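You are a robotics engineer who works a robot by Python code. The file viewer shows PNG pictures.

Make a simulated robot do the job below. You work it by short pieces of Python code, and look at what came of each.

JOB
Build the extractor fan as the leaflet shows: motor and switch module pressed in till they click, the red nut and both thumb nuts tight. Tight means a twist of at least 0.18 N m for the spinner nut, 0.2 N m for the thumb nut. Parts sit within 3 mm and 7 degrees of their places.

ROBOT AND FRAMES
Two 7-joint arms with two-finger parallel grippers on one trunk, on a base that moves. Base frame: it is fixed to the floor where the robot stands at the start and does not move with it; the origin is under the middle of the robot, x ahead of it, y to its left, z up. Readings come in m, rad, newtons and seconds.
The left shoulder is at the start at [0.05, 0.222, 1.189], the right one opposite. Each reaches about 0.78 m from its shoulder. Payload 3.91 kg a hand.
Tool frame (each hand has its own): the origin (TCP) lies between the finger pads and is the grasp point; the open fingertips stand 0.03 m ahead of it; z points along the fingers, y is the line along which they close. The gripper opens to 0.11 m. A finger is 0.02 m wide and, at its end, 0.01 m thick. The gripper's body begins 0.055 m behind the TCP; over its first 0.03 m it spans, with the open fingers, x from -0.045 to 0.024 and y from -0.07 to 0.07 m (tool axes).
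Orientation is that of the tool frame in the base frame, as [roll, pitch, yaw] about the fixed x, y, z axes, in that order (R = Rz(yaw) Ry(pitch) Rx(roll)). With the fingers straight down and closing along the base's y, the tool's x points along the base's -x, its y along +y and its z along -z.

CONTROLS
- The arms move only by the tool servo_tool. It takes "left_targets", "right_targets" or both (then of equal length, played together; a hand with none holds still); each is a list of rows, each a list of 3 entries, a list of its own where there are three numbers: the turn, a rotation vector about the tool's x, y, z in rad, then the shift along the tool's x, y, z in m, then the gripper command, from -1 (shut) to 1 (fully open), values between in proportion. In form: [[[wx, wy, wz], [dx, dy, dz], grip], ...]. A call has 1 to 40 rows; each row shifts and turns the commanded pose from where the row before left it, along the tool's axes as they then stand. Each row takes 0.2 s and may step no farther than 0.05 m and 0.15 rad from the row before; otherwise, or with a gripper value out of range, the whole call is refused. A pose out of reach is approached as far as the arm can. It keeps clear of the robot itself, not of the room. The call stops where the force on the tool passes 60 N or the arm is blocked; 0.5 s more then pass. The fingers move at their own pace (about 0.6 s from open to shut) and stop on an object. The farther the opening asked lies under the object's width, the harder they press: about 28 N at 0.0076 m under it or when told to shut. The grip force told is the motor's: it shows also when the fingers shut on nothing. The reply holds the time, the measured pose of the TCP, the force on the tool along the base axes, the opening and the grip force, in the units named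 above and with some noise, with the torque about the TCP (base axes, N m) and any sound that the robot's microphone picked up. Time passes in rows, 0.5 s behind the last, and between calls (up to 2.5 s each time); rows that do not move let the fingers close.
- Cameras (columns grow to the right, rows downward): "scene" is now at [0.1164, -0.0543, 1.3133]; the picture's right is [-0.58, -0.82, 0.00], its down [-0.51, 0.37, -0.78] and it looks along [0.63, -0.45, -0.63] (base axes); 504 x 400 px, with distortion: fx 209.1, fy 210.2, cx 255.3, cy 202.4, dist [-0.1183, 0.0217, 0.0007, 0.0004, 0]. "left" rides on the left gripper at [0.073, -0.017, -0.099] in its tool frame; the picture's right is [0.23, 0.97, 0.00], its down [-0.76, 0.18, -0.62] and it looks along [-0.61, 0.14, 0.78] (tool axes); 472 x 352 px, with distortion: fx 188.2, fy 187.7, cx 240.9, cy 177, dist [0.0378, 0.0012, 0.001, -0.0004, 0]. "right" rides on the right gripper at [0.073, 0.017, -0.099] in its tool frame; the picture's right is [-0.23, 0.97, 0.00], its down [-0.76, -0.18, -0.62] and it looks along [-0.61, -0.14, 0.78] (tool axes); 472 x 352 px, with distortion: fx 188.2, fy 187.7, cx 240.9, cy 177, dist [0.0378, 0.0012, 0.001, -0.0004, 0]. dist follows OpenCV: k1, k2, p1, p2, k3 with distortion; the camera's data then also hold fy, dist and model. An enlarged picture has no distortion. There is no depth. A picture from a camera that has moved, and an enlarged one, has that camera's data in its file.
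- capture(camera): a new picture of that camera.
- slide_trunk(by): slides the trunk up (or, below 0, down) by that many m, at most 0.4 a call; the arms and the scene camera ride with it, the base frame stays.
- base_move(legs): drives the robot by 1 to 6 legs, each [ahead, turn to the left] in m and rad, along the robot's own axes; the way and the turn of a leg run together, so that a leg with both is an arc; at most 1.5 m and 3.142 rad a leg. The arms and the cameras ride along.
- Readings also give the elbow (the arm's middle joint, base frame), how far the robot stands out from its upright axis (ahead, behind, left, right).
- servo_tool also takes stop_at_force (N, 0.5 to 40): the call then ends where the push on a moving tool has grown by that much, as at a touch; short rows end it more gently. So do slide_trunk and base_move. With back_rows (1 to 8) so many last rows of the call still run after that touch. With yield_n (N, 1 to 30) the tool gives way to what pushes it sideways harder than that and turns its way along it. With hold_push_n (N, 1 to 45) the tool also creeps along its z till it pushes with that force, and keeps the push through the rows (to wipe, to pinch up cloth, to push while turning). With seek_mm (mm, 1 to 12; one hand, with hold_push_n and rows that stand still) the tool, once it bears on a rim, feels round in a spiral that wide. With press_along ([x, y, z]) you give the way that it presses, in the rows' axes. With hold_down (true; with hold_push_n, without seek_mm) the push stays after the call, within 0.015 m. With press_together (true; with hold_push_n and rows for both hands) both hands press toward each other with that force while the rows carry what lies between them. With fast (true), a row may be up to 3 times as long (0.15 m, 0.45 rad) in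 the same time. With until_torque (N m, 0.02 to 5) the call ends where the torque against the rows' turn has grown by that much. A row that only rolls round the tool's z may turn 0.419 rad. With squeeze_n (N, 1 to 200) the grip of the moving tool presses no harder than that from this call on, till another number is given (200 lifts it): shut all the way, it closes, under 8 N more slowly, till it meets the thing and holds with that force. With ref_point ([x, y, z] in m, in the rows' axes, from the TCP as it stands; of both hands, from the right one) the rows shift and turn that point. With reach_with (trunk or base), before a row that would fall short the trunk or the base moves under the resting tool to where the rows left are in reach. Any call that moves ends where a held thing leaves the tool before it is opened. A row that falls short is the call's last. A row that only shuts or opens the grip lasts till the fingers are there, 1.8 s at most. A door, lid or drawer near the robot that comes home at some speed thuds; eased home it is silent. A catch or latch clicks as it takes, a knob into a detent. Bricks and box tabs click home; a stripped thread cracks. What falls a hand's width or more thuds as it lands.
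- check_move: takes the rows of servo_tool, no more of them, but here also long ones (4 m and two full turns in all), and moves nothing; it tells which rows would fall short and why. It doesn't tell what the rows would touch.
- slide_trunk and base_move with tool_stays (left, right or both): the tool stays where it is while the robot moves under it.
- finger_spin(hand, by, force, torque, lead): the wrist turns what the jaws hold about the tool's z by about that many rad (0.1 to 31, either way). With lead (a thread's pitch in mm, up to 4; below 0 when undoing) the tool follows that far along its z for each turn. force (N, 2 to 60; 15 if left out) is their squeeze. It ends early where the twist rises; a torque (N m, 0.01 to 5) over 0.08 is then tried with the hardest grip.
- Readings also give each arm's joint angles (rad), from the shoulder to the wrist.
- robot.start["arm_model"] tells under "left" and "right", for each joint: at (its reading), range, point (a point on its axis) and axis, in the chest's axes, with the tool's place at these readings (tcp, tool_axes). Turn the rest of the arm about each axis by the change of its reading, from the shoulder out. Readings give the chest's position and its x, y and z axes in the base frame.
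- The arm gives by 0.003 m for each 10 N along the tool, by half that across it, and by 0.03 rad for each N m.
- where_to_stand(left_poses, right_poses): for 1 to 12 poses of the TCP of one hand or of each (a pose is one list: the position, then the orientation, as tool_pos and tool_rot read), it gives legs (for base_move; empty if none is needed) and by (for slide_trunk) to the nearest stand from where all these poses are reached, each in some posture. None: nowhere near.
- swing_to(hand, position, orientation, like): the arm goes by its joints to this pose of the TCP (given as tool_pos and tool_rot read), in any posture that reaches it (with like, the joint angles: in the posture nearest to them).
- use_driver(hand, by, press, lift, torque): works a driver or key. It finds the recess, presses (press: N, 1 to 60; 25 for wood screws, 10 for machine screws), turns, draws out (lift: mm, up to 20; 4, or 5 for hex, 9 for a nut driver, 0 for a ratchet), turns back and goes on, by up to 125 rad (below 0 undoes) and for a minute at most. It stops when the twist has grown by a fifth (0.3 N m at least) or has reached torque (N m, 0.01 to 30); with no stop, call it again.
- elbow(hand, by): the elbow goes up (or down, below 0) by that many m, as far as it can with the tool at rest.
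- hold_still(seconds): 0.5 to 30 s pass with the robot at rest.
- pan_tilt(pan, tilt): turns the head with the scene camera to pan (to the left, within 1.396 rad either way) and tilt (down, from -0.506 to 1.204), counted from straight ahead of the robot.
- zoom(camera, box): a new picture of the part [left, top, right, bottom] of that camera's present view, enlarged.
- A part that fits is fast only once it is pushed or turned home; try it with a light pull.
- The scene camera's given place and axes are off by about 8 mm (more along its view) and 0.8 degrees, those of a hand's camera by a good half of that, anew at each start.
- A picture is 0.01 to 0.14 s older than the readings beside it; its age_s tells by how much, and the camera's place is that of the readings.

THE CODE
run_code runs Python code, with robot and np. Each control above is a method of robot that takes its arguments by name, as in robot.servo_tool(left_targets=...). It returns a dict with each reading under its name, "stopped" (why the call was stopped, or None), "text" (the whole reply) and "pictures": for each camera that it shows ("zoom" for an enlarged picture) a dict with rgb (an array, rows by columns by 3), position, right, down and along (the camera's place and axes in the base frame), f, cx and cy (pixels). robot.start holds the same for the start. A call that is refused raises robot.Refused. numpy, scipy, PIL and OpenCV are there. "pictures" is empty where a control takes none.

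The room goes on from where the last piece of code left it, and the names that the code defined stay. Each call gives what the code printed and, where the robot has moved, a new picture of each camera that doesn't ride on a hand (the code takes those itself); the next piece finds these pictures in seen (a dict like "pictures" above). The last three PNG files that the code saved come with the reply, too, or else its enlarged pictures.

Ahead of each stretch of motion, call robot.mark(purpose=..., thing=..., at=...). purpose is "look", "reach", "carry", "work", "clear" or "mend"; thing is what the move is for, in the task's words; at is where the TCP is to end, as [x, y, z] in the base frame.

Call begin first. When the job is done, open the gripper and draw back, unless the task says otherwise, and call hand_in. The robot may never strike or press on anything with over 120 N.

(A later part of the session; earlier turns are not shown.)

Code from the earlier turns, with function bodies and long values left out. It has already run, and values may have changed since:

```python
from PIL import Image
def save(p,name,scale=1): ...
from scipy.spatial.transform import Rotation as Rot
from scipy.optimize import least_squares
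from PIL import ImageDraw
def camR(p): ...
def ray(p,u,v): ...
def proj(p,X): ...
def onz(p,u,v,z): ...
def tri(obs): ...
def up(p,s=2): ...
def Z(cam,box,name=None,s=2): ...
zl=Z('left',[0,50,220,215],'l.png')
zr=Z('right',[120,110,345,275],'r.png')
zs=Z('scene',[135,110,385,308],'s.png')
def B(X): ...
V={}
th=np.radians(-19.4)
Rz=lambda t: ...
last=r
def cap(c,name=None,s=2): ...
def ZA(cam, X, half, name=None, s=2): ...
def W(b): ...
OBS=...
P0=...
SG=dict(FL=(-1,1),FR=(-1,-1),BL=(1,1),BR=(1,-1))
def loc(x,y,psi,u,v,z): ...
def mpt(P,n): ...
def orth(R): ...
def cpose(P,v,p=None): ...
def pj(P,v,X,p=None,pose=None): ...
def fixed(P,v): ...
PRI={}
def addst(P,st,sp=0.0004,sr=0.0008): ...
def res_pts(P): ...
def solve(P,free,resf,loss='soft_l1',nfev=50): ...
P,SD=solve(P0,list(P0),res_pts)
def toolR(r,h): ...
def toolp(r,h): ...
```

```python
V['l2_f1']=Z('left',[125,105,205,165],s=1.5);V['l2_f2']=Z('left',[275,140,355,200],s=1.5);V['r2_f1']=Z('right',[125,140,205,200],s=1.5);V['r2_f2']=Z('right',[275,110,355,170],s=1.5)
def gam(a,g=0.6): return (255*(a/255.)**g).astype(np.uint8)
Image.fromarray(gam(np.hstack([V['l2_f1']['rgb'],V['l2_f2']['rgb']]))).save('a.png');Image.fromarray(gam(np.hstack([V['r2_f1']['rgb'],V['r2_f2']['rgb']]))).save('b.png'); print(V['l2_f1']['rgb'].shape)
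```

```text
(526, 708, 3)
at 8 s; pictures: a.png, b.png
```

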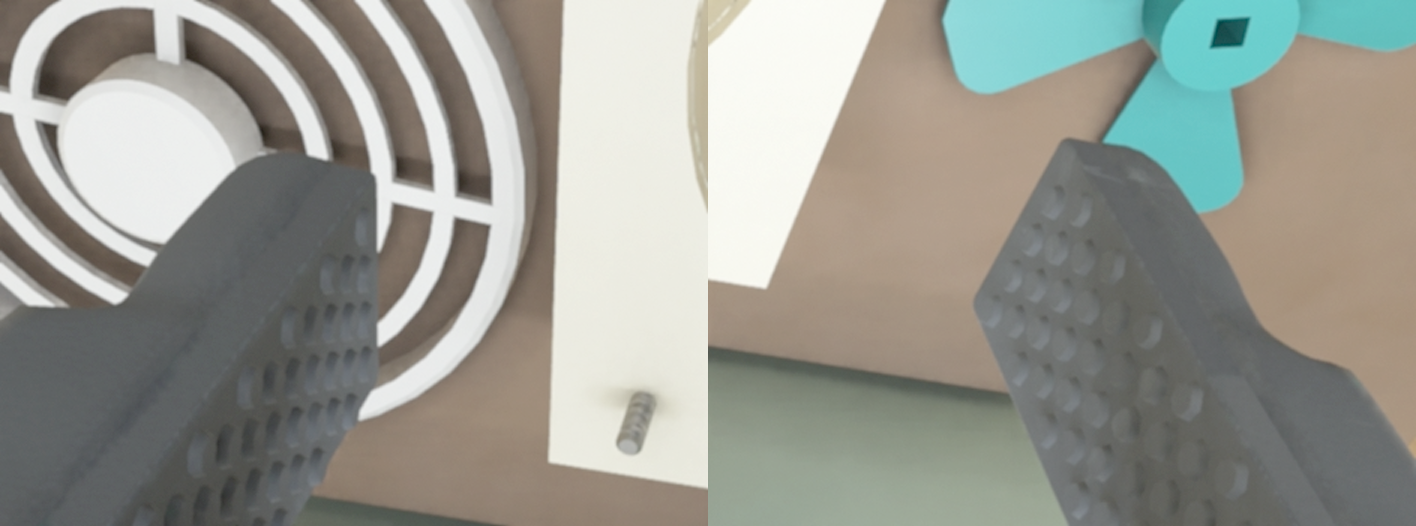

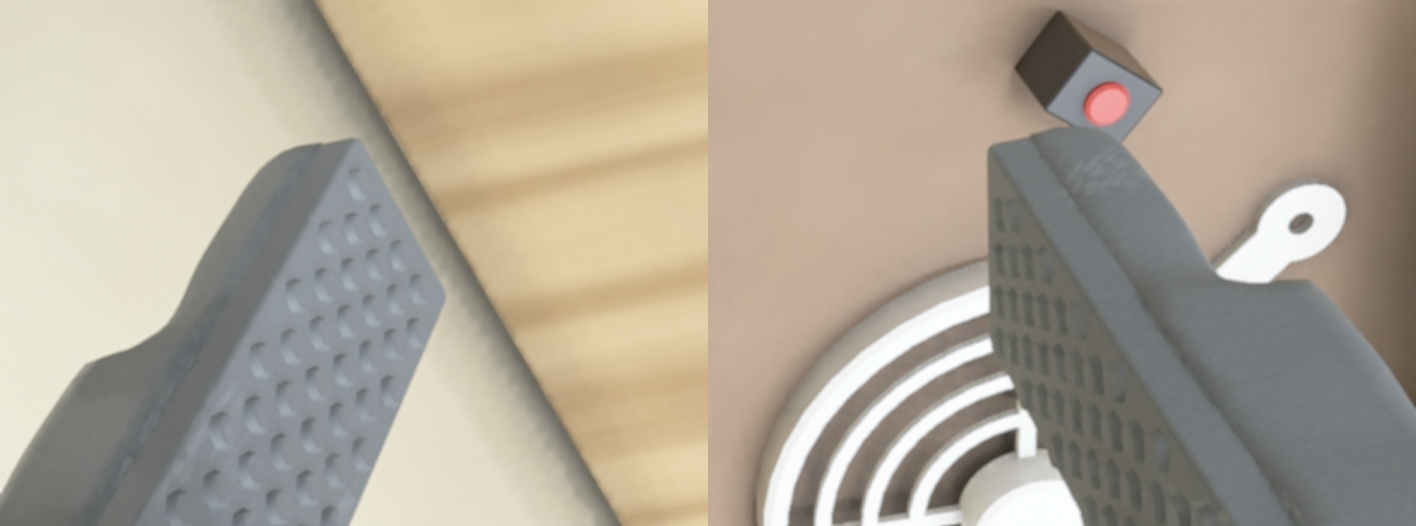

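```python
CT={'left':(np.array([0.0732,-0.0171,-0.0992]),orth(np.array([[0.228,-0.761,-0.607],[0.9737,0.1782,0.1422],[0,-0.6235,0.7818]]))),
    'right':(np.array([0.0732,0.0171,-0.0992]),orth(np.array([[-0.228,-0.761,-0.607],[0.9737,-0.1782,-0.1422],[0,-0.6235,0.7818]])))}
def tool_of(p):
    t,Rc=CT[p['cam']]; R=orth(camR(p))@Rc.T; return np.array(p['position'])-R@t,R
FOBS=[('l2_f1',1,-1,376,173),('l2_f1',-1,-1,378,386),('l2_f2',1,1,357,138),('l2_f2',-1,1,264,303),('r2_f1',1,-1,358,137),('r2_f1',-1,-1,447,296),('r2_f2',1,1,280,147),('r2_f2',-1,1,283,353)]
TO={v:tool_of(V[v]) for v,*_ in FOBS}
P.update(fwx=0.01,fy=0.055,fz=0.03); PRI.update(fwx=(0.01,0.0005),fy=(0.055,0.001),fz=(0.03,0.0007))
def res_f(P):
    return np.concatenate([(pj(P,v,TO[v][0]+TO[v][1]@np.array([a*P['fwx'],b*P['fy'],P['fz']]))[0]-(u,w))/2 for v,a,b,u,w in FOBS])
OBS['r2_h'].pop('kBL'); OBS['s0_l']['red']=(238,246)
P,SD=solve(P,list(P),lambda Q:np.concatenate([res_pts(Q),res_f(Q)]))
def show(P,SD,keys=None): print('; '.join(f'{k} {P[k]:.4f}±{SD[k]:.4f}' for k in (keys or SD) if k[0]!='N' or keys))
show(P,SD); print(res_f(P).round(1))
def RD(psi): return Rz(psi)@np.diag([-1.,1,-1])
def yaw_of(R): return np.arctan2(-R[1,0],-R[0,0])
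def G(w): return float(np.clip(2*w/0.11-1,-1,1))
def mkrows(p0,R0,poses,grips):
    rows=[]
    for (p,R),g in zip(poses,grips):
        rows.append([Rot.from_matrix(R0.T@R).as_rotvec().tolist(),(R0.T@(p-p0)).tolist(),float(g)]); p0,R0=p,R
    return rows
def chk(h,wps,start=None):
    p0,R0=start or (toolp(last,h),toolR(last,h))
    rows=mkrows(p0,R0,[(np.array(p,float),RD(a)) for p,a in wps],[1]*len(wps))
    print(robot.check_move(**{h+'_targets':rows})['text'])
print(tool_of(V['l2_f']),tool_of(V['r2_f']))
m=np.array([P['mx'],P['my'],0]);hc=np.array([P['hx'],P['hy'],0]);ez=np.array([0,0,1.])
for a0,a1 in ((P['mpsi'],P['hpsi']-np.pi/2),(P['mpsi']+np.pi/2,P['hpsi'])):
    chk('left',[(m+ez*1.0,a0),(m+ez*0.905,a0),(m+ez*1.02,a0),(hc+ez*1.02,a1),(hc+ez*0.91,a1)])
```

```text
hx 0.5672±0.0007; hy -0.3862±0.0002; hpsi -0.3199±0.0010; hz 0.9324±0.0013; ha 0.1001±0.0001; su 0.0234±0.0002; sv 0.0274±0.0001; sz 0.8740±0.0013; ku -0.0821±0.0002; kv -0.0799±0.0001; kau 0.0126±0.0001; kav 0.0157±0.0001; kz 0.9431±0.0013; sd 0.0792±0.0001; tz 0.9521±0.0012; mx 0.5546±0.0006; my -0.1295±0.0004; mpsi -0.6157±0.0026; ml 0.0234±0.0001; mw 0.0193±0.0001; mz 0.8875±0.0013; matz 0.8606±0.0013; tipz 0.9297±0.0013; imp_x 0.6632±0.0009; imp_y -0.1966±0.0004; imp_z 0.8844±0.0014; red_x 0.7273±0.0011; red_y -0.0958±0.0006; red_z 0.8758±0.0015; n1_x 0.3811±0.0007; n1_y -0.6622±0.0006; n1_z 0.8816±0.0014; n2_x 0.4475±0.0008; n2_y -0.6841±0.0007; n2_z 0.8814±0.0014; btn_x 0.4377±0.0007; btn_y -0.5351±0.0004; btn_z 0.8931±0.0013; e1_x 0.5191±0.0008; e1_y -0.4957±0.0004; e1_z 0.8660±0.0015; e2_x 0.6086±0.0011; e2_y -0.7013±0.0008; e2_z 0.8658±0.0015; matBR_x 0.6187±0.0011; matBR_y -0.7821±0.0009; matFR_x 0.3267±0.0007; matFR_y -0.6844±0.0006; matBL_x 0.8440±0.0012; matBL_y -0.0996±0.0006; Cs0 -0.0009±0.0005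; Cs1 0.0035±0.0008; Cs2 0.0106±0.0010; Cs3 0.0126±0.0010; Cs4 -0.0002±0.0010; Cs5 -0.0049±0.0009; Cl0 -0.0011±0.0004; Cl1 -0.0023±0.0006; Cl2 0.0019±0.0011; Cl3 0.0045±0.0012; Cl4 0.0004±0.0010; Cl5 0.0027±0.0009; Cr0 0.0041±0.0004; Cr1 -0.0026±0.0006; Cr2 -0.0048±0.0012; Cr3 -0.0029±0.0013; Cr4 0.0044±0.0011; Cr5 -0.0031±0.0011; fwx 0.0099±0.0001; fy 0.0559±0.0004; fz 0.0298±0.0007
[ 0.4  0.5  0.2 -0.8  0.1 -0.8 -0.4  1.3 -0.6  0.5  0.4  2.  -0.1 -0.1 -0.2 -3.3]
(array([ 0.5112, -0.3869,  1.1666]), array([[-0.9397,  0.3421, -0.0026],
       [ 0.3421,  0.9397,  0.0001],
       [ 0.0025, -0.0008, -1.    ]])) (array([ 0.2609, -0.6398,  1.2056]), array([[-0.939 ,  0.3439,  0.0001],
       [ 0.3439,  0.939 , -0.0002],
       [-0.0002, -0.0002, -1.    ]]))
every row is in reach
every row is in reach
at 8 s; pictures: scene
```

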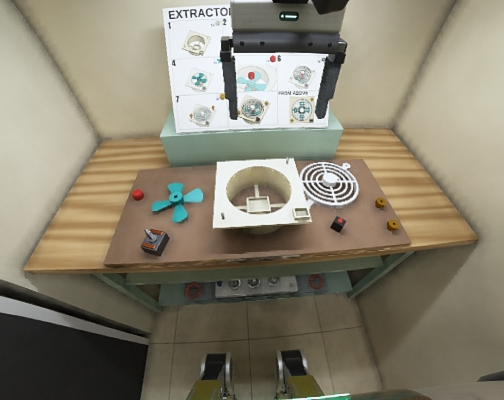

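```python
from scipy.interpolate import CubicSpline
GR={'left':1.0,'right':1.0}
def curve(pts,rad=0.04):
    # polyline with rounded corners, dense
    pts=[np.array(p,float) for p in pts]; out=[pts[0]]
    for i in range(1,len(pts)-1):
        a,b,c=pts[i-1],pts[i],pts[i+1]; la,lc=np.linalg.norm(a-b),np.linalg.norm(c-b)
        r_=rad[i-1] if np.ndim(rad) else rad
        ra=min(r_,la*(1 if i==1 else .5)); rc=min(r_,lc*(1 if i==len(pts)-2 else .5))
        A=b+(a-b)/la*ra; C=b+(c-b)/lc*rc
        for t in np.linspace(0,1,20): out.append((1-t)**2*A+2*t*(1-t)*b+t*t*C)
    out.append(pts[-1]); out=np.array(out); s=np.r_[0,np.cumsum(np.linalg.norm(np.diff(out,axis=0),axis=1))]
    return (lambda u: np.array([np.interp(u*s[-1],s,out[:,k]) for k in range(3)])),s[-1]
def ease(t,a=0.3):
    t=np.clip(t,0,1); v=1/(1-a)
    return np.where(t<a,v*t*t/(2*a),np.where(t>1-a,1-v*(1-t)**2/(2*a),v*(t-a/2)))
def plan(h,wps,R1=None,g=None,step=0.035,astep=0.14,rad=0.04,rwin=(0,1),gwin=(0,1),n=None,start=None):
    p0,R0=start or (toolp(last,h),toolR(last,h)); R1=R0 if R1 is None else R1
    g0=GR[h]; g1=g0 if g is None else g
    f,Ln=curve([p0]+list(wps),rad); rv=Rot.from_matrix(R0.T@R1).as_rotvec()
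    for N in ([n] if n else range(2,41)):
        ts=np.arange(1,N+1)/N; us=ease(ts)
        poses=[(f(u),R0@Rot.from_rotvec(rv*ease((t-rwin[0])/(rwin[1]-rwin[0]),0.2)).as_matrix()) for u,t in zip(us,ts)]
        gs=[g0+(g1-g0)*np.clip((t-gwin[0])/(gwin[1]-gwin[0]),0,1) for t in ts]
        rows=mkrows(p0,R0,poses,gs)
        if max(np.linalg.norm(r_[0]) for r_ in rows)<=astep and max(np.linalg.norm(r_[1]) for r_ in rows)<=step: break
    return rows
def brief(r,hs=('left','right')):
    print('t',r['time'],'stopped:',r['stopped'])
    for h in hs:
        print(' ',h,'p',toolp(r,h),'yaw %.4f'%yaw_of(toolR(r,h)),'z',toolR(r,h)[:,2],'F',r[h+'_wrist_force'],'M',r[h+'_moment'],'open',r[h+'_opening'],'gf',r[h+'_gripper_force'],'\n    q',r[h+'_joint angles'],'elbowB',B(np.array(r[h+'_elbow'])))
    std=('time','left_','right_','trunk travel','robot x','stands out','chest ','head pan')
    for l in r['text'].split('\n'):
        k=l.split(':')[0]
        if k not in robot.start: print('  >>',l)
    print('  chest',r['chest position'])
def run(left=None,right=None,**kw):
    global last
    a={}
    if left: a['left_targets']=left
    if right: a['right_targets']=right
    last=robot.servo_tool(**a,**kw)
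    if left: GR['left']=left[-1][2]
    if right: GR['right']=right[-1][2]
    brief(last,[h for h,x in (('left',left),('right',right)) if x]); return last
def mark(pu,thing,at): robot.mark(purpose=pu,thing=thing,at=[float(x) for x in at])
mark('reach','motor',m+ez*0.9045)
rows=plan('left',[m+ez*1.07,m+ez*0.975],RD(P['mpsi']),G(0.066),rad=0.08); print(len(rows))
run(left=rows)
cap('left','l.png'); V['l3_m']=ZA('left',m+ez*0.895,65,'a.png'); print(tool_of(V['l3_m']))
```

```text
15
t 11.2 stopped: None
  left p [ 0.554  -0.131   0.9777] yaw -0.6136 z [-0.0049 -0.0034 -1.    ] F [0.4, -0.4, -0.1] M [0.05, 0.01, -0.02] open 0.066 gf 0.0 
    q [1.667, 1.014, -1.765, 2.189, 1.552, -1.447, 0.904] elbowB [0.4402 0.3197 1.2021]
  >> left joints allow a turn about the tool's z of: [3.84, -2.094]
  chest [0.1515, -0.2046, 1.1882]
(array([ 0.5533, -0.1312,  0.9761]), array([[-0.8163,  0.5775, -0.0074],
       [ 0.5776,  0.8163, -0.0039],
       [ 0.0038, -0.0074, -1.    ]]))
at 11 s; pictures: scene, l.png, a.png
```

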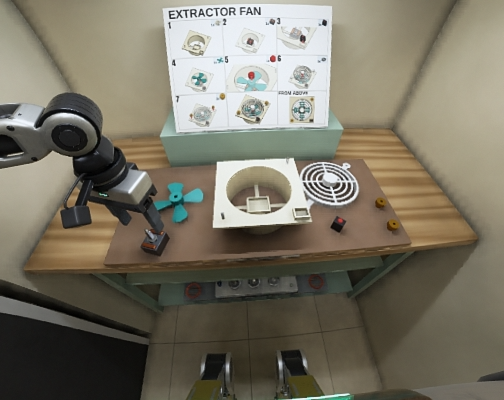

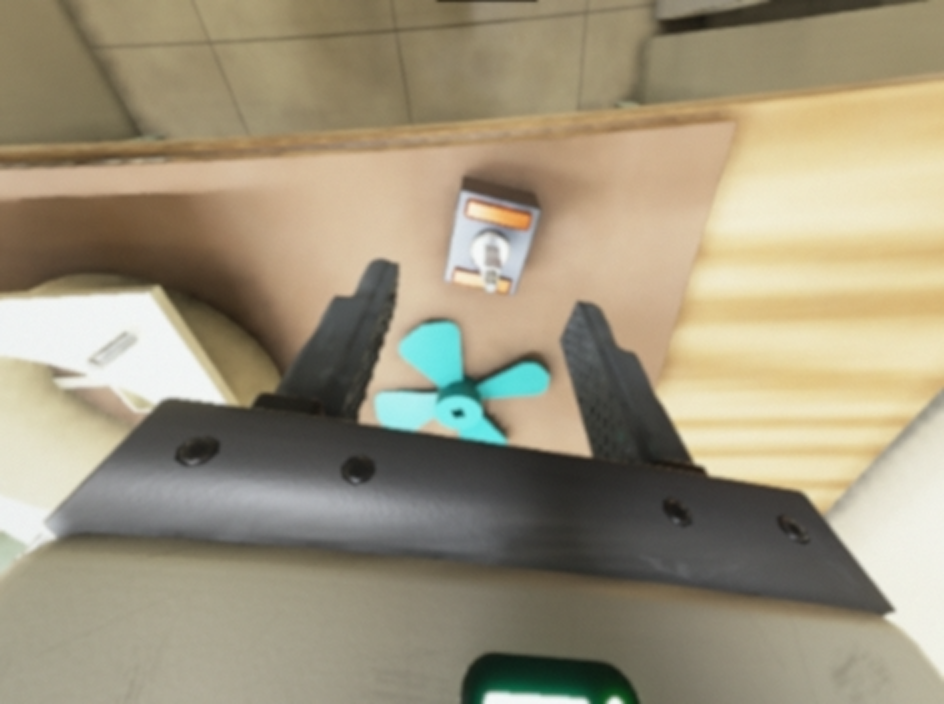

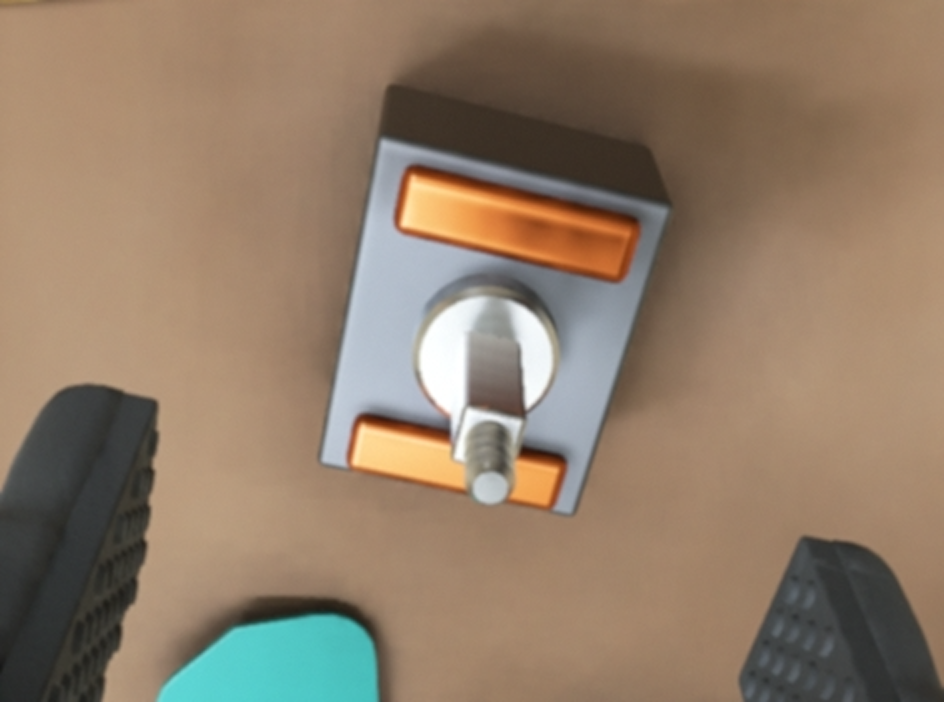

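```python
OBS['l3_m']=dict(mFR=(380,138),mFL=(670,207),mBL=(574,515),mBR=(320,463),bFR=(388,84),bFL=(648,148),tip=(490,488))
print(pj(P,'l3_m',np.array([mpt(P,n) for n in OBS['l3_m']]))-np.array(list(OBS['l3_m'].values())))
V['l3_i']=Z('left',[175,150,285,232],'a.png'); V['l3_h']=Z('left',[0,125,135,226],'b.png')
print(V['l3_i']['position'],V['l3_m']['position'])
addst(P,'l3')
RA=lambda Q:np.concatenate([res_pts(Q),res_f(Q)])
P,SD=solve(P,list(P),RA); show(P,SD,['mx','my','mpsi','mz','matz','tipz','ml','mw','hx','hy','hz']+[f'Cl{i}' for i in range(6)]+[f'Nl3_{i}' for i in range(6)])
```

```text
[[-1.5662  3.4419]
 [-4.3651  4.4385]
 [-5.6766  1.1732]
 [-1.8203  0.671 ]
 [-0.2673  5.5222]
 [-3.4608  5.5181]
 [-4.88   -0.299 ]]
[ 0.4844 -0.1025  1.0757] [ 0.4844 -0.1025  1.0757]
mx 0.5546±0.0006; my -0.1294±0.0003; mpsi -0.6126±0.0020; mz 0.8877±0.0012; matz 0.8607±0.0012; tipz 0.9300±0.0011; ml 0.0234±0.0001; mw 0.0194±0.0001; hx 0.5673±0.0006; hy -0.3860±0.0002; hz 0.9325±0.0012; Cl0 -0.0013±0.0003; Cl1 -0.0025±0.0006; Cl2 0.0022±0.0010; Cl3 0.0040±0.0011; Cl4 0.0010±0.0009; Cl5 0.0028±0.0009; Nl3_0 -0.0002±0.0003; Nl3_1 -0.0000±0.0003; Nl3_2 0.0007±0.0004; Nl3_3 -0.0004±0.0008; Nl3_4 -0.0001±0.0008; Nl3_5 0.0004±0.0008
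at 11 s; pictures: a.png, b.png
```

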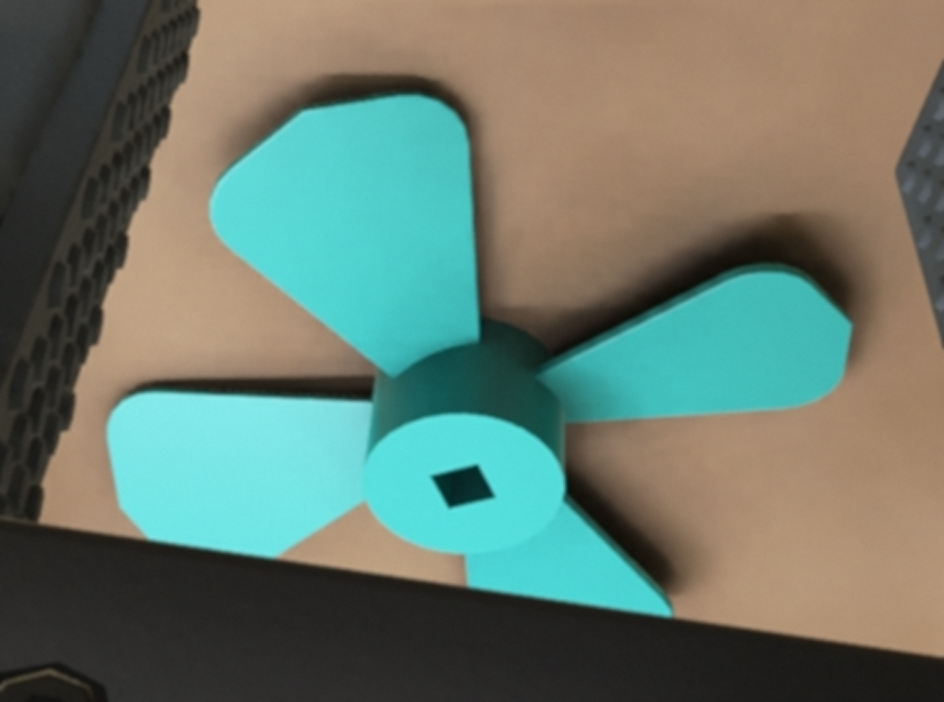

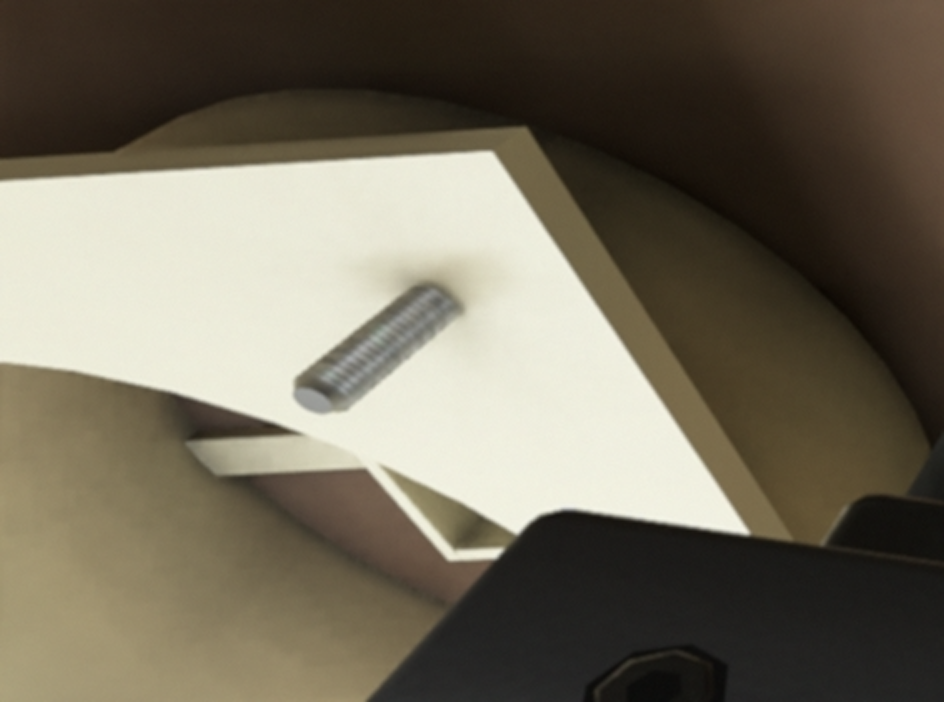

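```python
OBS['l3_i']=dict(imp=(463,486)); OBS['l3_h']=dict(hFL=(494,151),tFL=(312,399),sBR=(450,561))
P,SD=solve(P,list(P),RA); show(P,SD,['mx','my','mpsi','mz','matz','hx','hy','hz'])
CMD={'left':(m+ez*0.975,RD(-0.6157)),'right':(toolp(last,'right'),toolR(last,'right'))}
def cur(h):
    p=robot.capture(camera=h)['pictures'][h]; p['cam']=h; return tool_of(p)
def still(h,g=None,n=1): return [[[0,0,0],[0,0,0],GR[h] if g is None else g] for _ in range(n)]
m=np.array([P['mx'],P['my'],0])
rows=plan('left',[m+ez*0.9047],RD(P['mpsi']),step=0.02,start=CMD['left']); print(len(rows))
run(left=rows+still('left',-1.0)); CMD['left']=(m+ez*0.9047,RD(P['mpsi']))
print(cur('left'))
V['l4_m']=ZA('left',m+ez*0.895,75,'a.png'); V['s4_m']=ZA('scene',m+ez*0.895,40,'b.png')
```

```text
mx 0.5545±0.0006; my -0.1294±0.0003; mpsi -0.6128±0.0020; mz 0.8876±0.0012; matz 0.8605±0.0012; hx 0.5673±0.0006; hy -0.3860±0.0002; hz 0.9322±0.0011
6
t 13.6 stopped: None
  left p [ 0.5554 -0.1302  0.9044] yaw -0.6136 z [-0.0049 -0.0034 -1.    ] F [-0.3, 0.1, 0.6] M [-0.03, 0.0, -0.03] open 0.0397 gf 27.3 
    q [1.539, 0.977, -1.876, 2.131, 1.381, -1.299, 0.918] elbowB [0.4478 0.3128 1.177 ]
  >> left joints allow a turn about the tool's z of: [3.84, -2.094]
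  chest [0.1519, -0.2049, 1.187]
(array([ 0.5551, -0.1316,  0.9044]), array([[-0.8171,  0.5765, -0.0031],
       [ 0.5766,  0.8171, -0.0024],
       [ 0.0011, -0.0037, -1.    ]]))
at 14 s; pictures: scene, a.png, b.png
```

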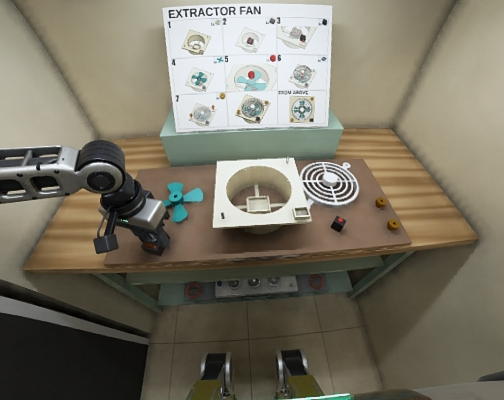

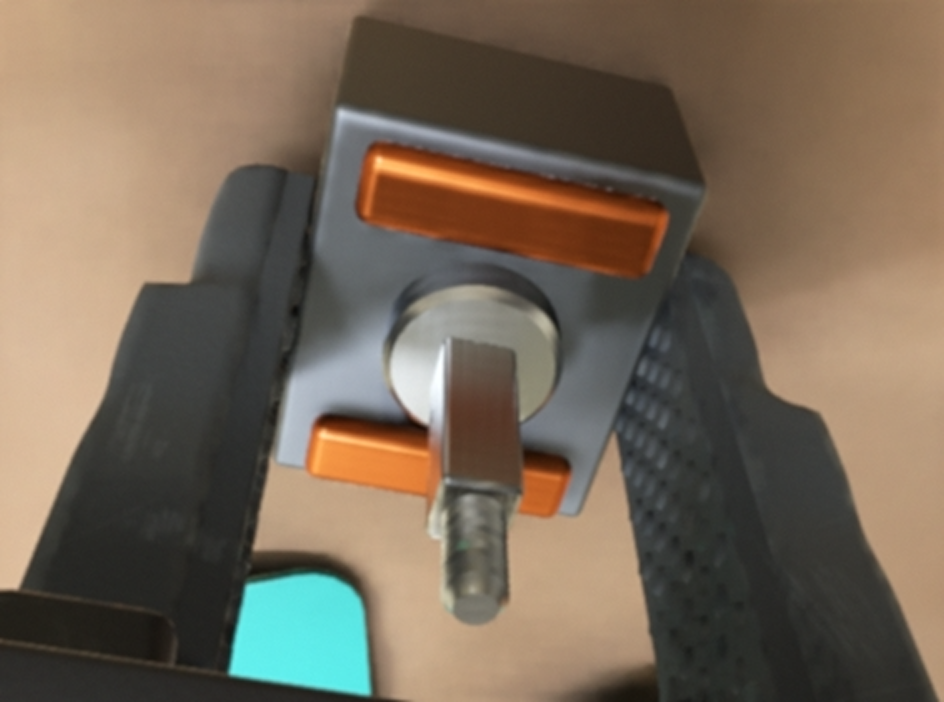

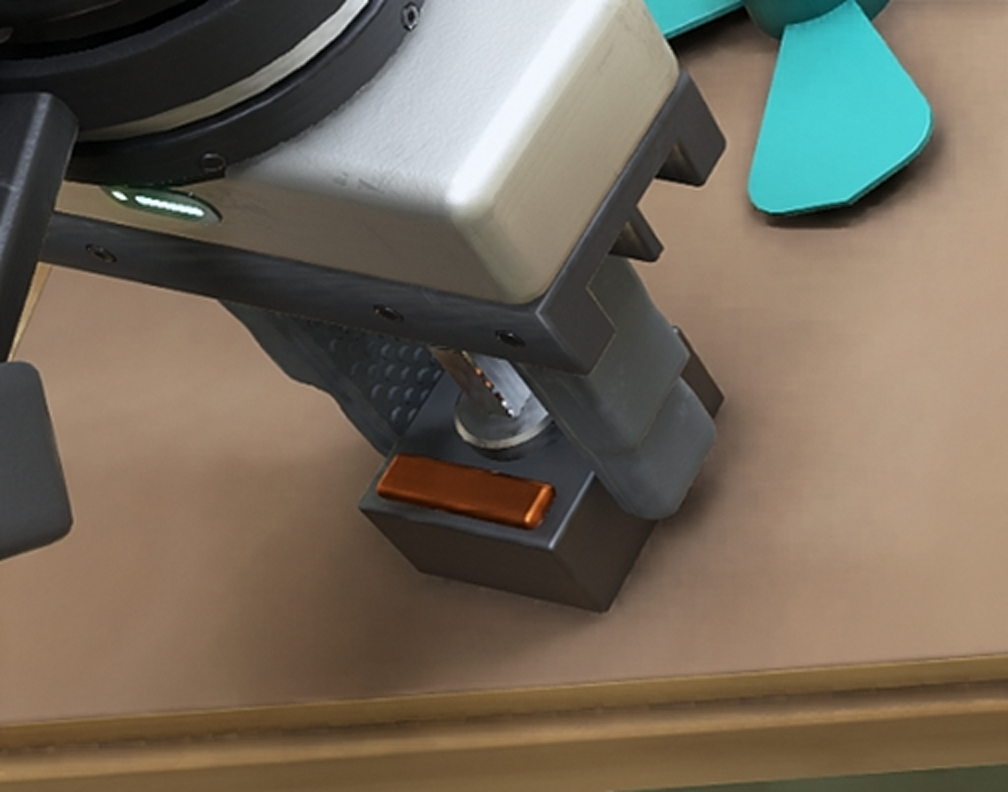

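```python
def go(h,wps,psi=None,g=None,extra=None,kw={},**pk):
    R1=CMD[h][1] if psi is None else (RD(psi) if np.ndim(psi)==0 else psi)
    rows=plan(h,wps,R1,g,start=CMD[h],**pk)
    if extra: rows=rows+[[[0,0,0],[0,0,0],rows[-1][2] if e is None else e] for e in extra]
    print('rows',len(rows)); r=run(**{h:rows},**kw)
    CMD[h]=(np.array(wps[-1],float),R1) if r['stopped'] is None else (toolp(r,h),toolR(r,h))
    return r
hc=np.array([P['hx'],P['hy'],0])
mark('carry','motor',hc+ez*0.909)
go('left',[m+ez*1.03,hc+ez*1.03,hc+ez*0.930],P['hpsi']-np.pi/2,rad=[0.09,0.05],rwin=(0.12,0.85),extra=[None])
print(cur('left'))
cap('left','l.png');V['l5_m']=ZA('left',hc+ez*0.90,85,'a.png'); V['s5_m']=ZA('scene',hc+ez*0.895,45,'b.png')
```

```text
rows 19
t 17.7 stopped: None
  left p [ 0.5682 -0.3881  0.9304] yaw -1.8856 z [-0.004  -0.0008 -1.    ] F [-0.2, -0.4, -3.3] M [0.0, -0.01, -0.04] open 0.0397 gf 27.7 
    q [1.531, 0.108, -1.744, 1.365, 1.573, -1.388, -0.278] elbowB [0.5584 0.0874 1.1708]
  >> left joints allow a turn about the tool's z of: [2.618, -3.316]
  chest [0.1514, -0.2049, 1.1896]
(array([ 0.5659, -0.3889,  0.9294]), array([[ 0.313 ,  0.9497, -0.0035],
       [ 0.9498, -0.313 , -0.0009],
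       [-0.002 , -0.003 , -1.    ]]))
at 18 s; pictures: scene, l.png, a.png, b.png
```

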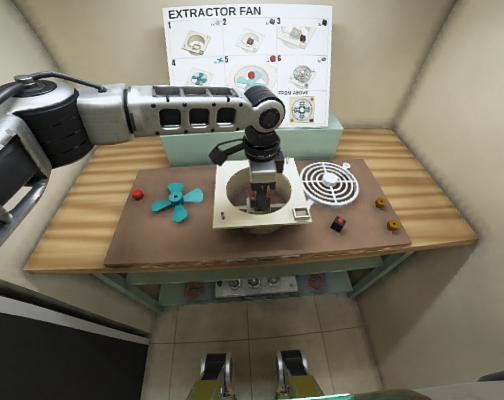

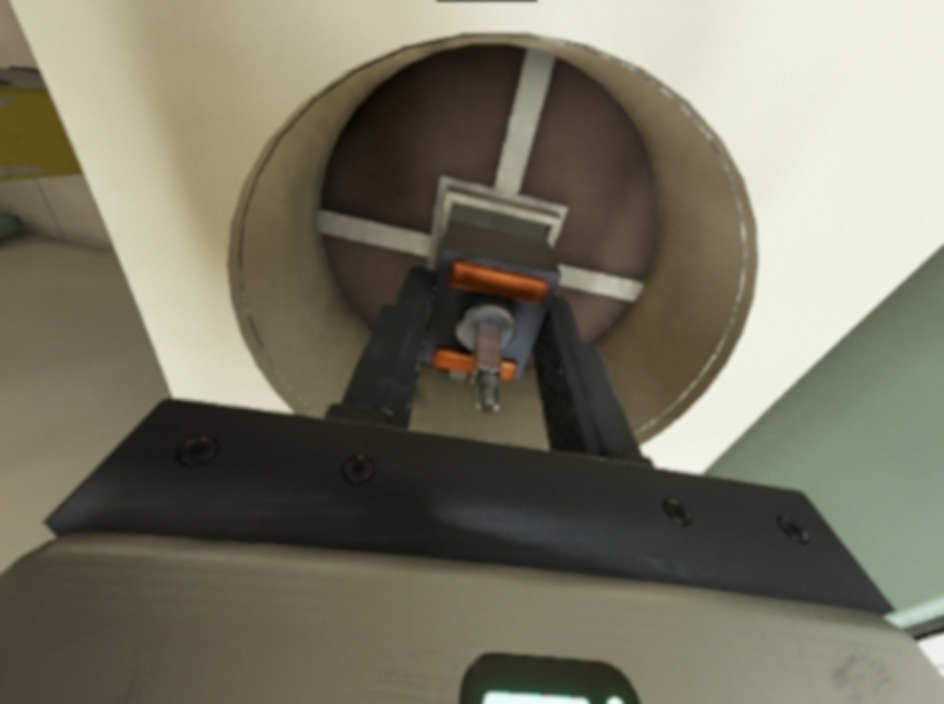

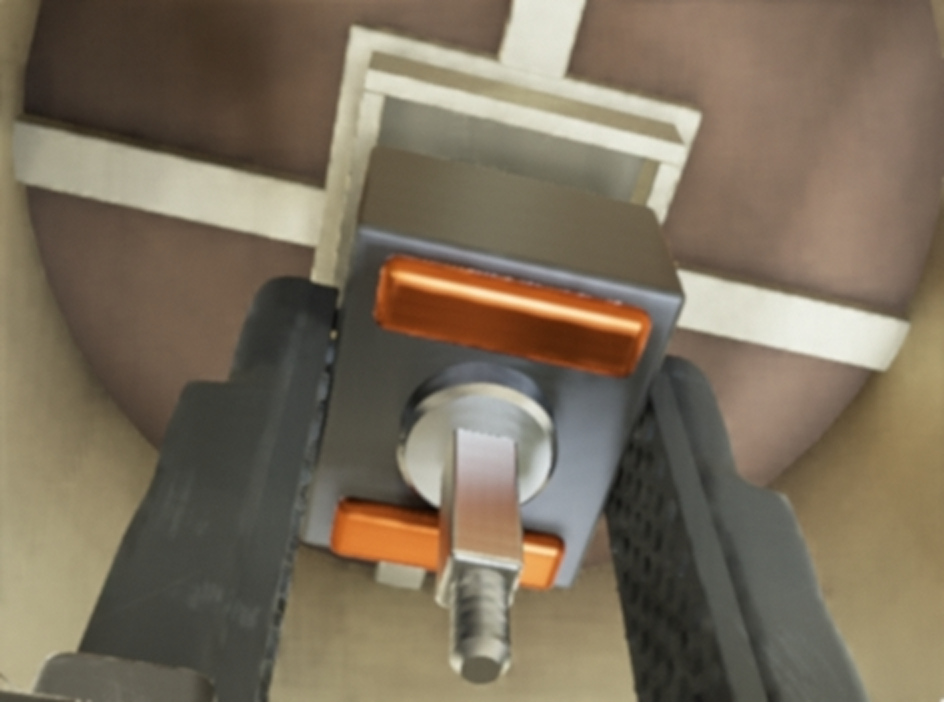

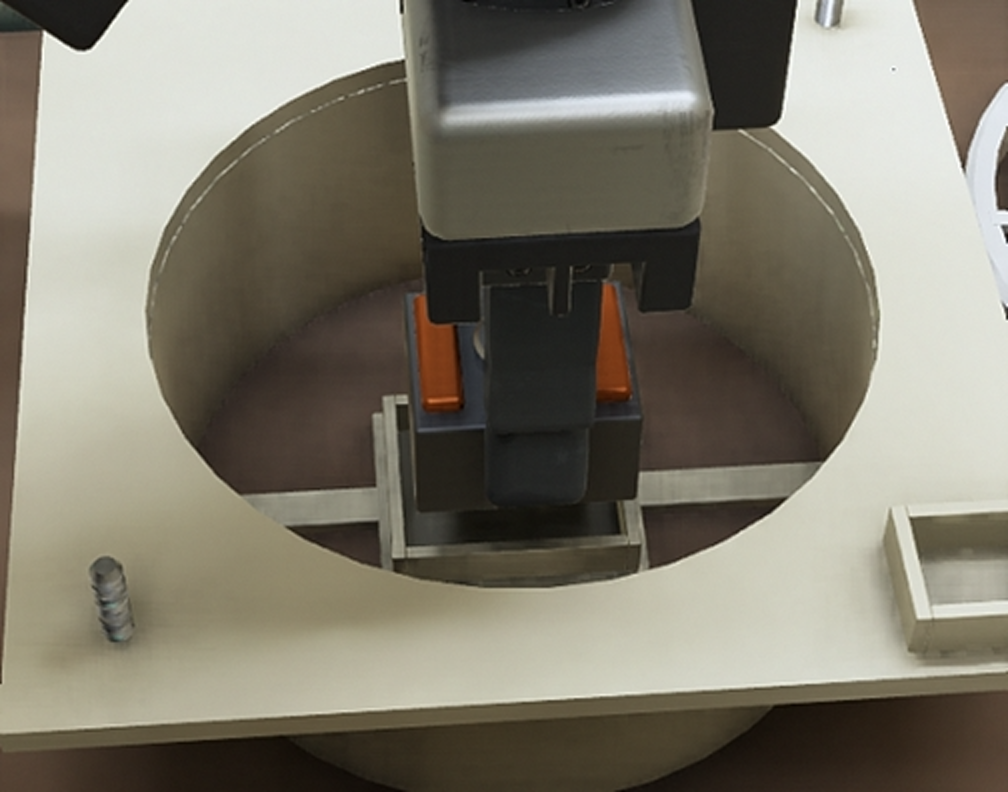

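```python
_mpt=mpt
def body(P,k,X):
    return np.array([P[k+'x'],P[k+'y'],P[k+'z']])+np.array(X)@(Rot.from_rotvec([P[k+'a'],P[k+'b'],0]).as_matrix()@Rz(P[k+'psi'])).T
def addbody(P,k,x,psi,tilt=0.005):
    P.update({k+'x':x[0],k+'y':x[1],k+'z':x[2],k+'psi':psi,k+'a':0,k+'b':0}); PRI[k+'a']=(0,tilt);PRI[k+'b']=(0,tilt)
    return [k+s for s in ('x','y','z','psi','a','b')]
LOCAL={}
def mpt(P,n):
    if '.' in n:
        k,f=n.split('.'); return body(P,k,LOCAL[k[0]](P,f))
    return _mpt(P,n)
def mloc(P,f):
    if f=='tip': return [0,0,P['tipz']-P['matz']]
    a,b=SG[f[1:]]; return [a*P['ml'],b*P['mw'],P['mz']-P['matz'] if f[0]=='m' else 0]
LOCAL['M']=mloc
ks=addbody(P,'M5',hc+ez*0.886,P['hpsi']-np.pi/2); addst(P,'l5',0.0006,0.0012);addst(P,'s5')
OBS['l5_m']={'sFL':(367,68),'sBL':(687,146),'M5.mFR':(358,227),'M5.mFL':(685,298),'M5.mBL':(568,587),'M5.mBR':(303,542),'M5.bFR':(375,146),'M5.bFL':(654,208),'M5.tip':(480,667)}
OBS['s5_m']={'sBL':(382,396),'sFL':(392,559),'sFR':(641,545),'tFL':(104,566),'kBL':(891,508),'kFL':(917,621),'M5.mFR':(415,430),'M5.mBR':(642,417),'M5.mFL':(406,294),'M5.bFR':(418,511),'M5.bBR':(637,499)}
P,SD=solve(P,list(P),RA); show(P,SD,ks+['hx','hy','hpsi','sz','matz','su','sv','ml','mw']+[f'Cl{i}' for i in range(6)]+[f'Nl5_{i}' for i in range(6)])
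def errs(vs):
    for v in vs:
        o=OBS[v]; e=pj(P,v,np.array([mpt(P,n) for n in o]))-np.array(list(o.values())); print(v,{n:np.round(x,1).tolist() for n,x in zip(o,e)})
errs(['l5_m','s5_m'])
print('need',P['hx']-P['M5x'],P['hy']-P['M5y'],P['hpsi']-np.pi/2-P['M5psi'],P['sz']-P['M5z'])
```

```text
M5x 0.5659±0.0005; M5y -0.3877±0.0003; M5z 0.8862±0.0010; M5psi -1.8889±0.0028; M5a -0.0032±0.0031; M5b 0.0003±0.0025; hx 0.5675±0.0004; hy -0.3860±0.0002; hpsi -0.3195±0.0009; sz 0.8737±0.0010; matz 0.8603±0.0010; su 0.0235±0.0001; sv 0.0274±0.0001; ml 0.0235±0.0001; mw 0.0194±0.0000; Cl0 -0.0014±0.0003; Cl1 -0.0023±0.0005; Cl2 0.0024±0.0009; Cl3 0.0047±0.0010; Cl4 0.0013±0.0008; Cl5 0.0028±0.0008; Nl5_0 -0.0002±0.0004; Nl5_1 0.0003±0.0004; Nl5_2 -0.0004±0.0004; Nl5_3 0.0003±0.0012; Nl5_4 -0.0003±0.0012; Nl5_5 -0.0003±0.0011
l5_m {'sFL': [-0.3, -0.6], 'sBL': [-0.1, -0.8], 'M5.mFR': [0.4, -0.4], 'M5.mFL': [-1.0, 0.2], 'M5.mBL': [1.8, 0.7], 'M5.mBR': [0.2, -1.3], 'M5.bFR': [0.2, -0.6], 'M5.bFL': [-2.0, 1.5], 'M5.tip': [0.5, 1.2]}
s5_m {'sBL': [0.1, -0.2], 'sFL': [0.7, -0.3], 'sFR': [0.3, -0.7], 'tFL': [0.9, 0.2], 'kBL': [-0.3, 0.4], 'kFL': [0.2, -1.0], 'M5.mFR': [0.7, 1.2], 'M5.mBR': [-0.3, 1.0], 'M5.mFL': [-0.9, -0.2], 'M5.bFR': [0.2, 0.3], 'M5.bBR': [-2.3, -0.7]}
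need 0.0015213865802721216 0.0016711761905007783 -0.0014324539123764524 -0.012472904901596027
at 18 s; pictures: none, as the robot has not moved
```

```python
def nudge(h,d,dpsi=0,n=2,extra=[None],**k):
    return go(h,[CMD[h][0]+np.array(d)],Rz(dpsi)@CMD[h][1],n=n,extra=extra,**k)
nudge('left',[0.0015,0.0017,-0.0095],-0.001)
print(cur('left'))
V['l6_m']=ZA('left',hc+ez*0.89,85,'a.png'); V['s6_m']=ZA('scene',hc+ez*0.895,45,'b.png')
```

```text
rows 3
t 18.5 stopped: None
  left p [ 0.5676 -0.3862  0.9217] yaw -1.8856 z [-0.0043 -0.0017 -1.    ] F [-0.2, 0.0, -3.3] M [0.02, 0.0, -0.02] open 0.0397 gf 27.8 
    q [1.517, 0.113, -1.752, 1.363, 1.559, -1.374, -0.283] elbowB [0.5599 0.0875 1.1685]
  >> left joints allow a turn about the tool's z of: [2.618, -3.316]
  chest [0.1515, -0.2049, 1.1896]
(array([ 0.5675, -0.3862,  0.922 ]), array([[ 0.3107,  0.9505, -0.0048],
       [ 0.9505, -0.3107, -0.0009],
       [-0.0024, -0.0043, -1.    ]]))
at 19 s; pictures: scene, a.png, b.png
```

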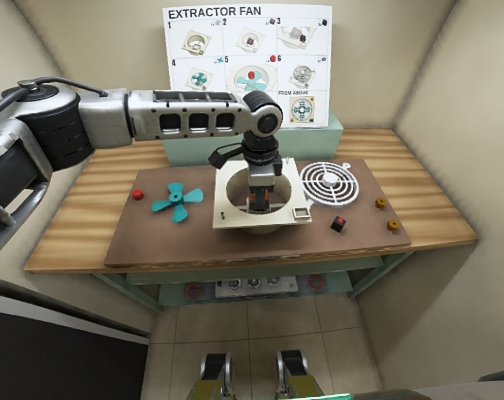

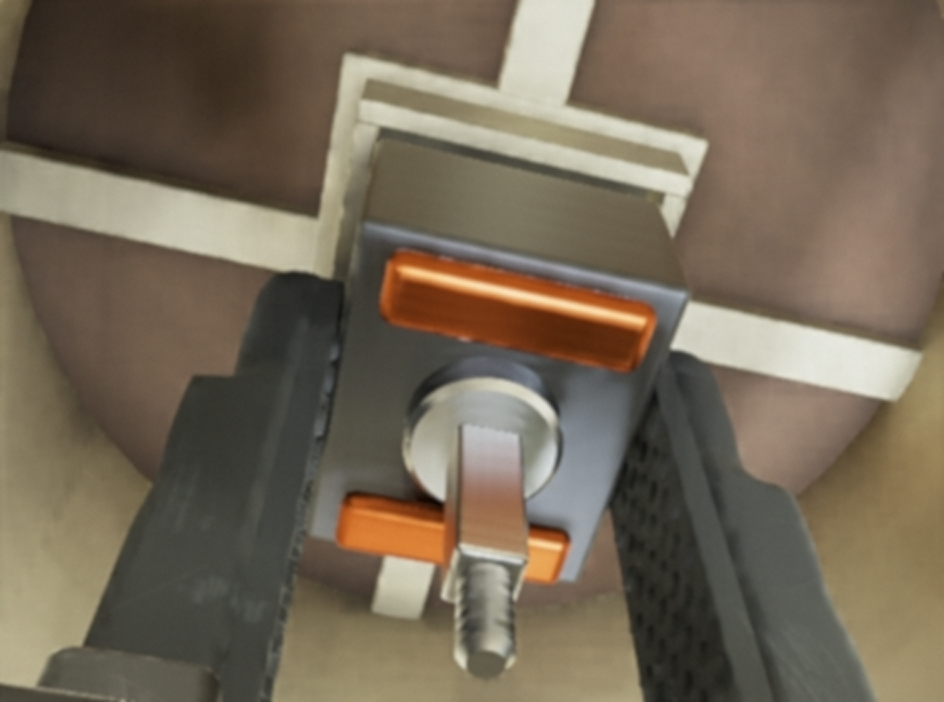

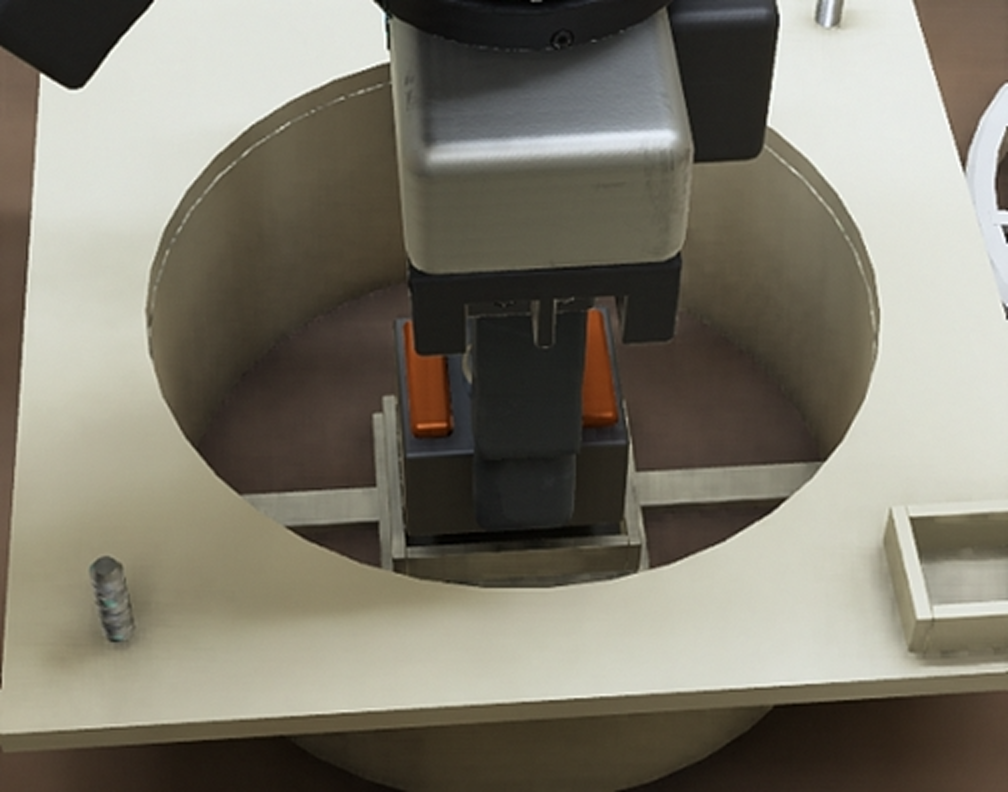

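```python
ks=addbody(P,'M6',hc+ez*0.878,P['hpsi']-np.pi/2); addst(P,'l6',0.0006,0.0012);addst(P,'s6')
OBS['l6_m']={'sFL':(360,98),'sBL':(693,177),'M6.mFR':(364,221),'M6.mFL':(690,292),'M6.mBL':(574,581),'M6.mBR':(309,536),'M6.bFR':(381,140),'M6.bFL':(659,203),'M6.tip':(486,661)}
OBS['s6_m']={'sBL':(382,396),'sFL':(392,559),'sFR':(641,545),'tFL':(104,566),'kBL':(891,508),'kFL':(917,621),'M6.mFR':(404,456),'M6.mBR':(629,443),'M6.mFL':(395,320),'M6.bFR':(407,535),'M6.bBR':(622,523)}
def st(*s): return [f'N{x}_{i}' for x in s for i in range(6)]
P,SD=solve(P,ks+st('l6','s6'),RA); show(P,SD,ks); errs(['l6_m','s6_m'])
print('need',P['hx']-P['M6x'],P['hy']-P['M6y'],P['hpsi']-np.pi/2-P['M6psi'],P['sz']-P['M6z'])
```

```text
M6x 0.5673±0.0002; M6y -0.3856±0.0001; M6z 0.8774±0.0003; M6psi -1.8874±0.0026; M6a -0.0019±0.0027; M6b 0.0011±0.0024
l6_m {'sFL': [0.6, -0.5], 'sBL': [-0.4, 0.2], 'M6.mFR': [0.4, -0.1], 'M6.mFL': [-0.8, 0.5], 'M6.mBL': [1.1, 0.2], 'M6.mBR': [0.1, -1.8], 'M6.bFR': [0.1, -0.4], 'M6.bFL': [-1.7, 0.7], 'M6.tip': [0.1, 0.7]}
s6_m {'sBL': [-0.0, 0.2], 'sFL': [0.5, 0.0], 'sFR': [0.2, -0.4], 'tFL': [0.8, 0.6], 'kBL': [-0.4, 0.7], 'kFL': [0.0, -0.6], 'M6.mFR': [0.9, 0.6], 'M6.mBR': [-1.4, 0.4], 'M6.mFL': [-0.4, 0.0], 'M6.bFR': [0.7, -0.3], 'M6.bBR': [-0.9, -1.4]}
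need 0.00020973891939402023 -0.00044559201427496475 -0.002911846500380122 -0.0036908334525451725
at 19 s; pictures: none, as the robot has not moved
```

```python
def line(h,ds,dpsi=0):
    p0,R0=CMD[h]; R1=Rz(dpsi)@R0; ps=p0+np.cumsum(np.array(ds,float),0)
    return mkrows(p0,R0,[(p,R1) for p in ps],[GR[h]]*len(ps)),(ps[-1],R1)
def push(h,ds,dpsi=0,**kw):
    rows,end=line(h,ds,dpsi); r=run(**{h:rows},**kw)
    CMD[h]=end if (r['stopped'] is None and 'hold_push_n' not in kw) else (toolp(r,h),end[1])
    return r
mark('work','motor',hc+ez*0.908)
r=push('left',[[0.0002,-0.0003,-0.002]]+[[0,0,-0.002]]*8,-0.002,stop_at_force=8)
print(cur('left'))
V['l7_m']=ZA('left',hc+ez*0.885,85,'a.png'); V['s7_m']=ZA('scene',hc+ez*0.895,45,'b.png')
```

```text
t 20.9 stopped: stopped in row 9 (left hand): the force on the tool changed by as much as was asked; the commanded pose now lies on the row's line, as far along as the tool got
  left p [ 0.568  -0.3878  0.9091] yaw -1.8876 z [-0.0034 -0.002  -1.    ] F [-1.4, 1.0, -3.9] M [0.03, -0.04, 0.02] open 0.0397 gf 27.9 
    q [1.491, 0.105, -1.761, 1.346, 1.539, -1.36, -0.288] elbowB [0.5627 0.0887 1.1577]
  >> left joints allow a turn about the tool's z of: [2.618, -3.316]
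  >> heard: snap
  >> stopped in row 9 (left hand): the force on the tool changed by as much as was asked; the commanded pose now lies on the row's line, as far along as the tool got
  chest [0.1514, -0.2048, 1.1895]
(array([ 0.5685, -0.3865,  0.9109]), array([[ 0.3117,  0.9502, -0.003 ],
       [ 0.9502, -0.3117, -0.0001],
       [-0.0011, -0.0028, -1.    ]]))
at 21 s; pictures: scene, a.png, b.png
```

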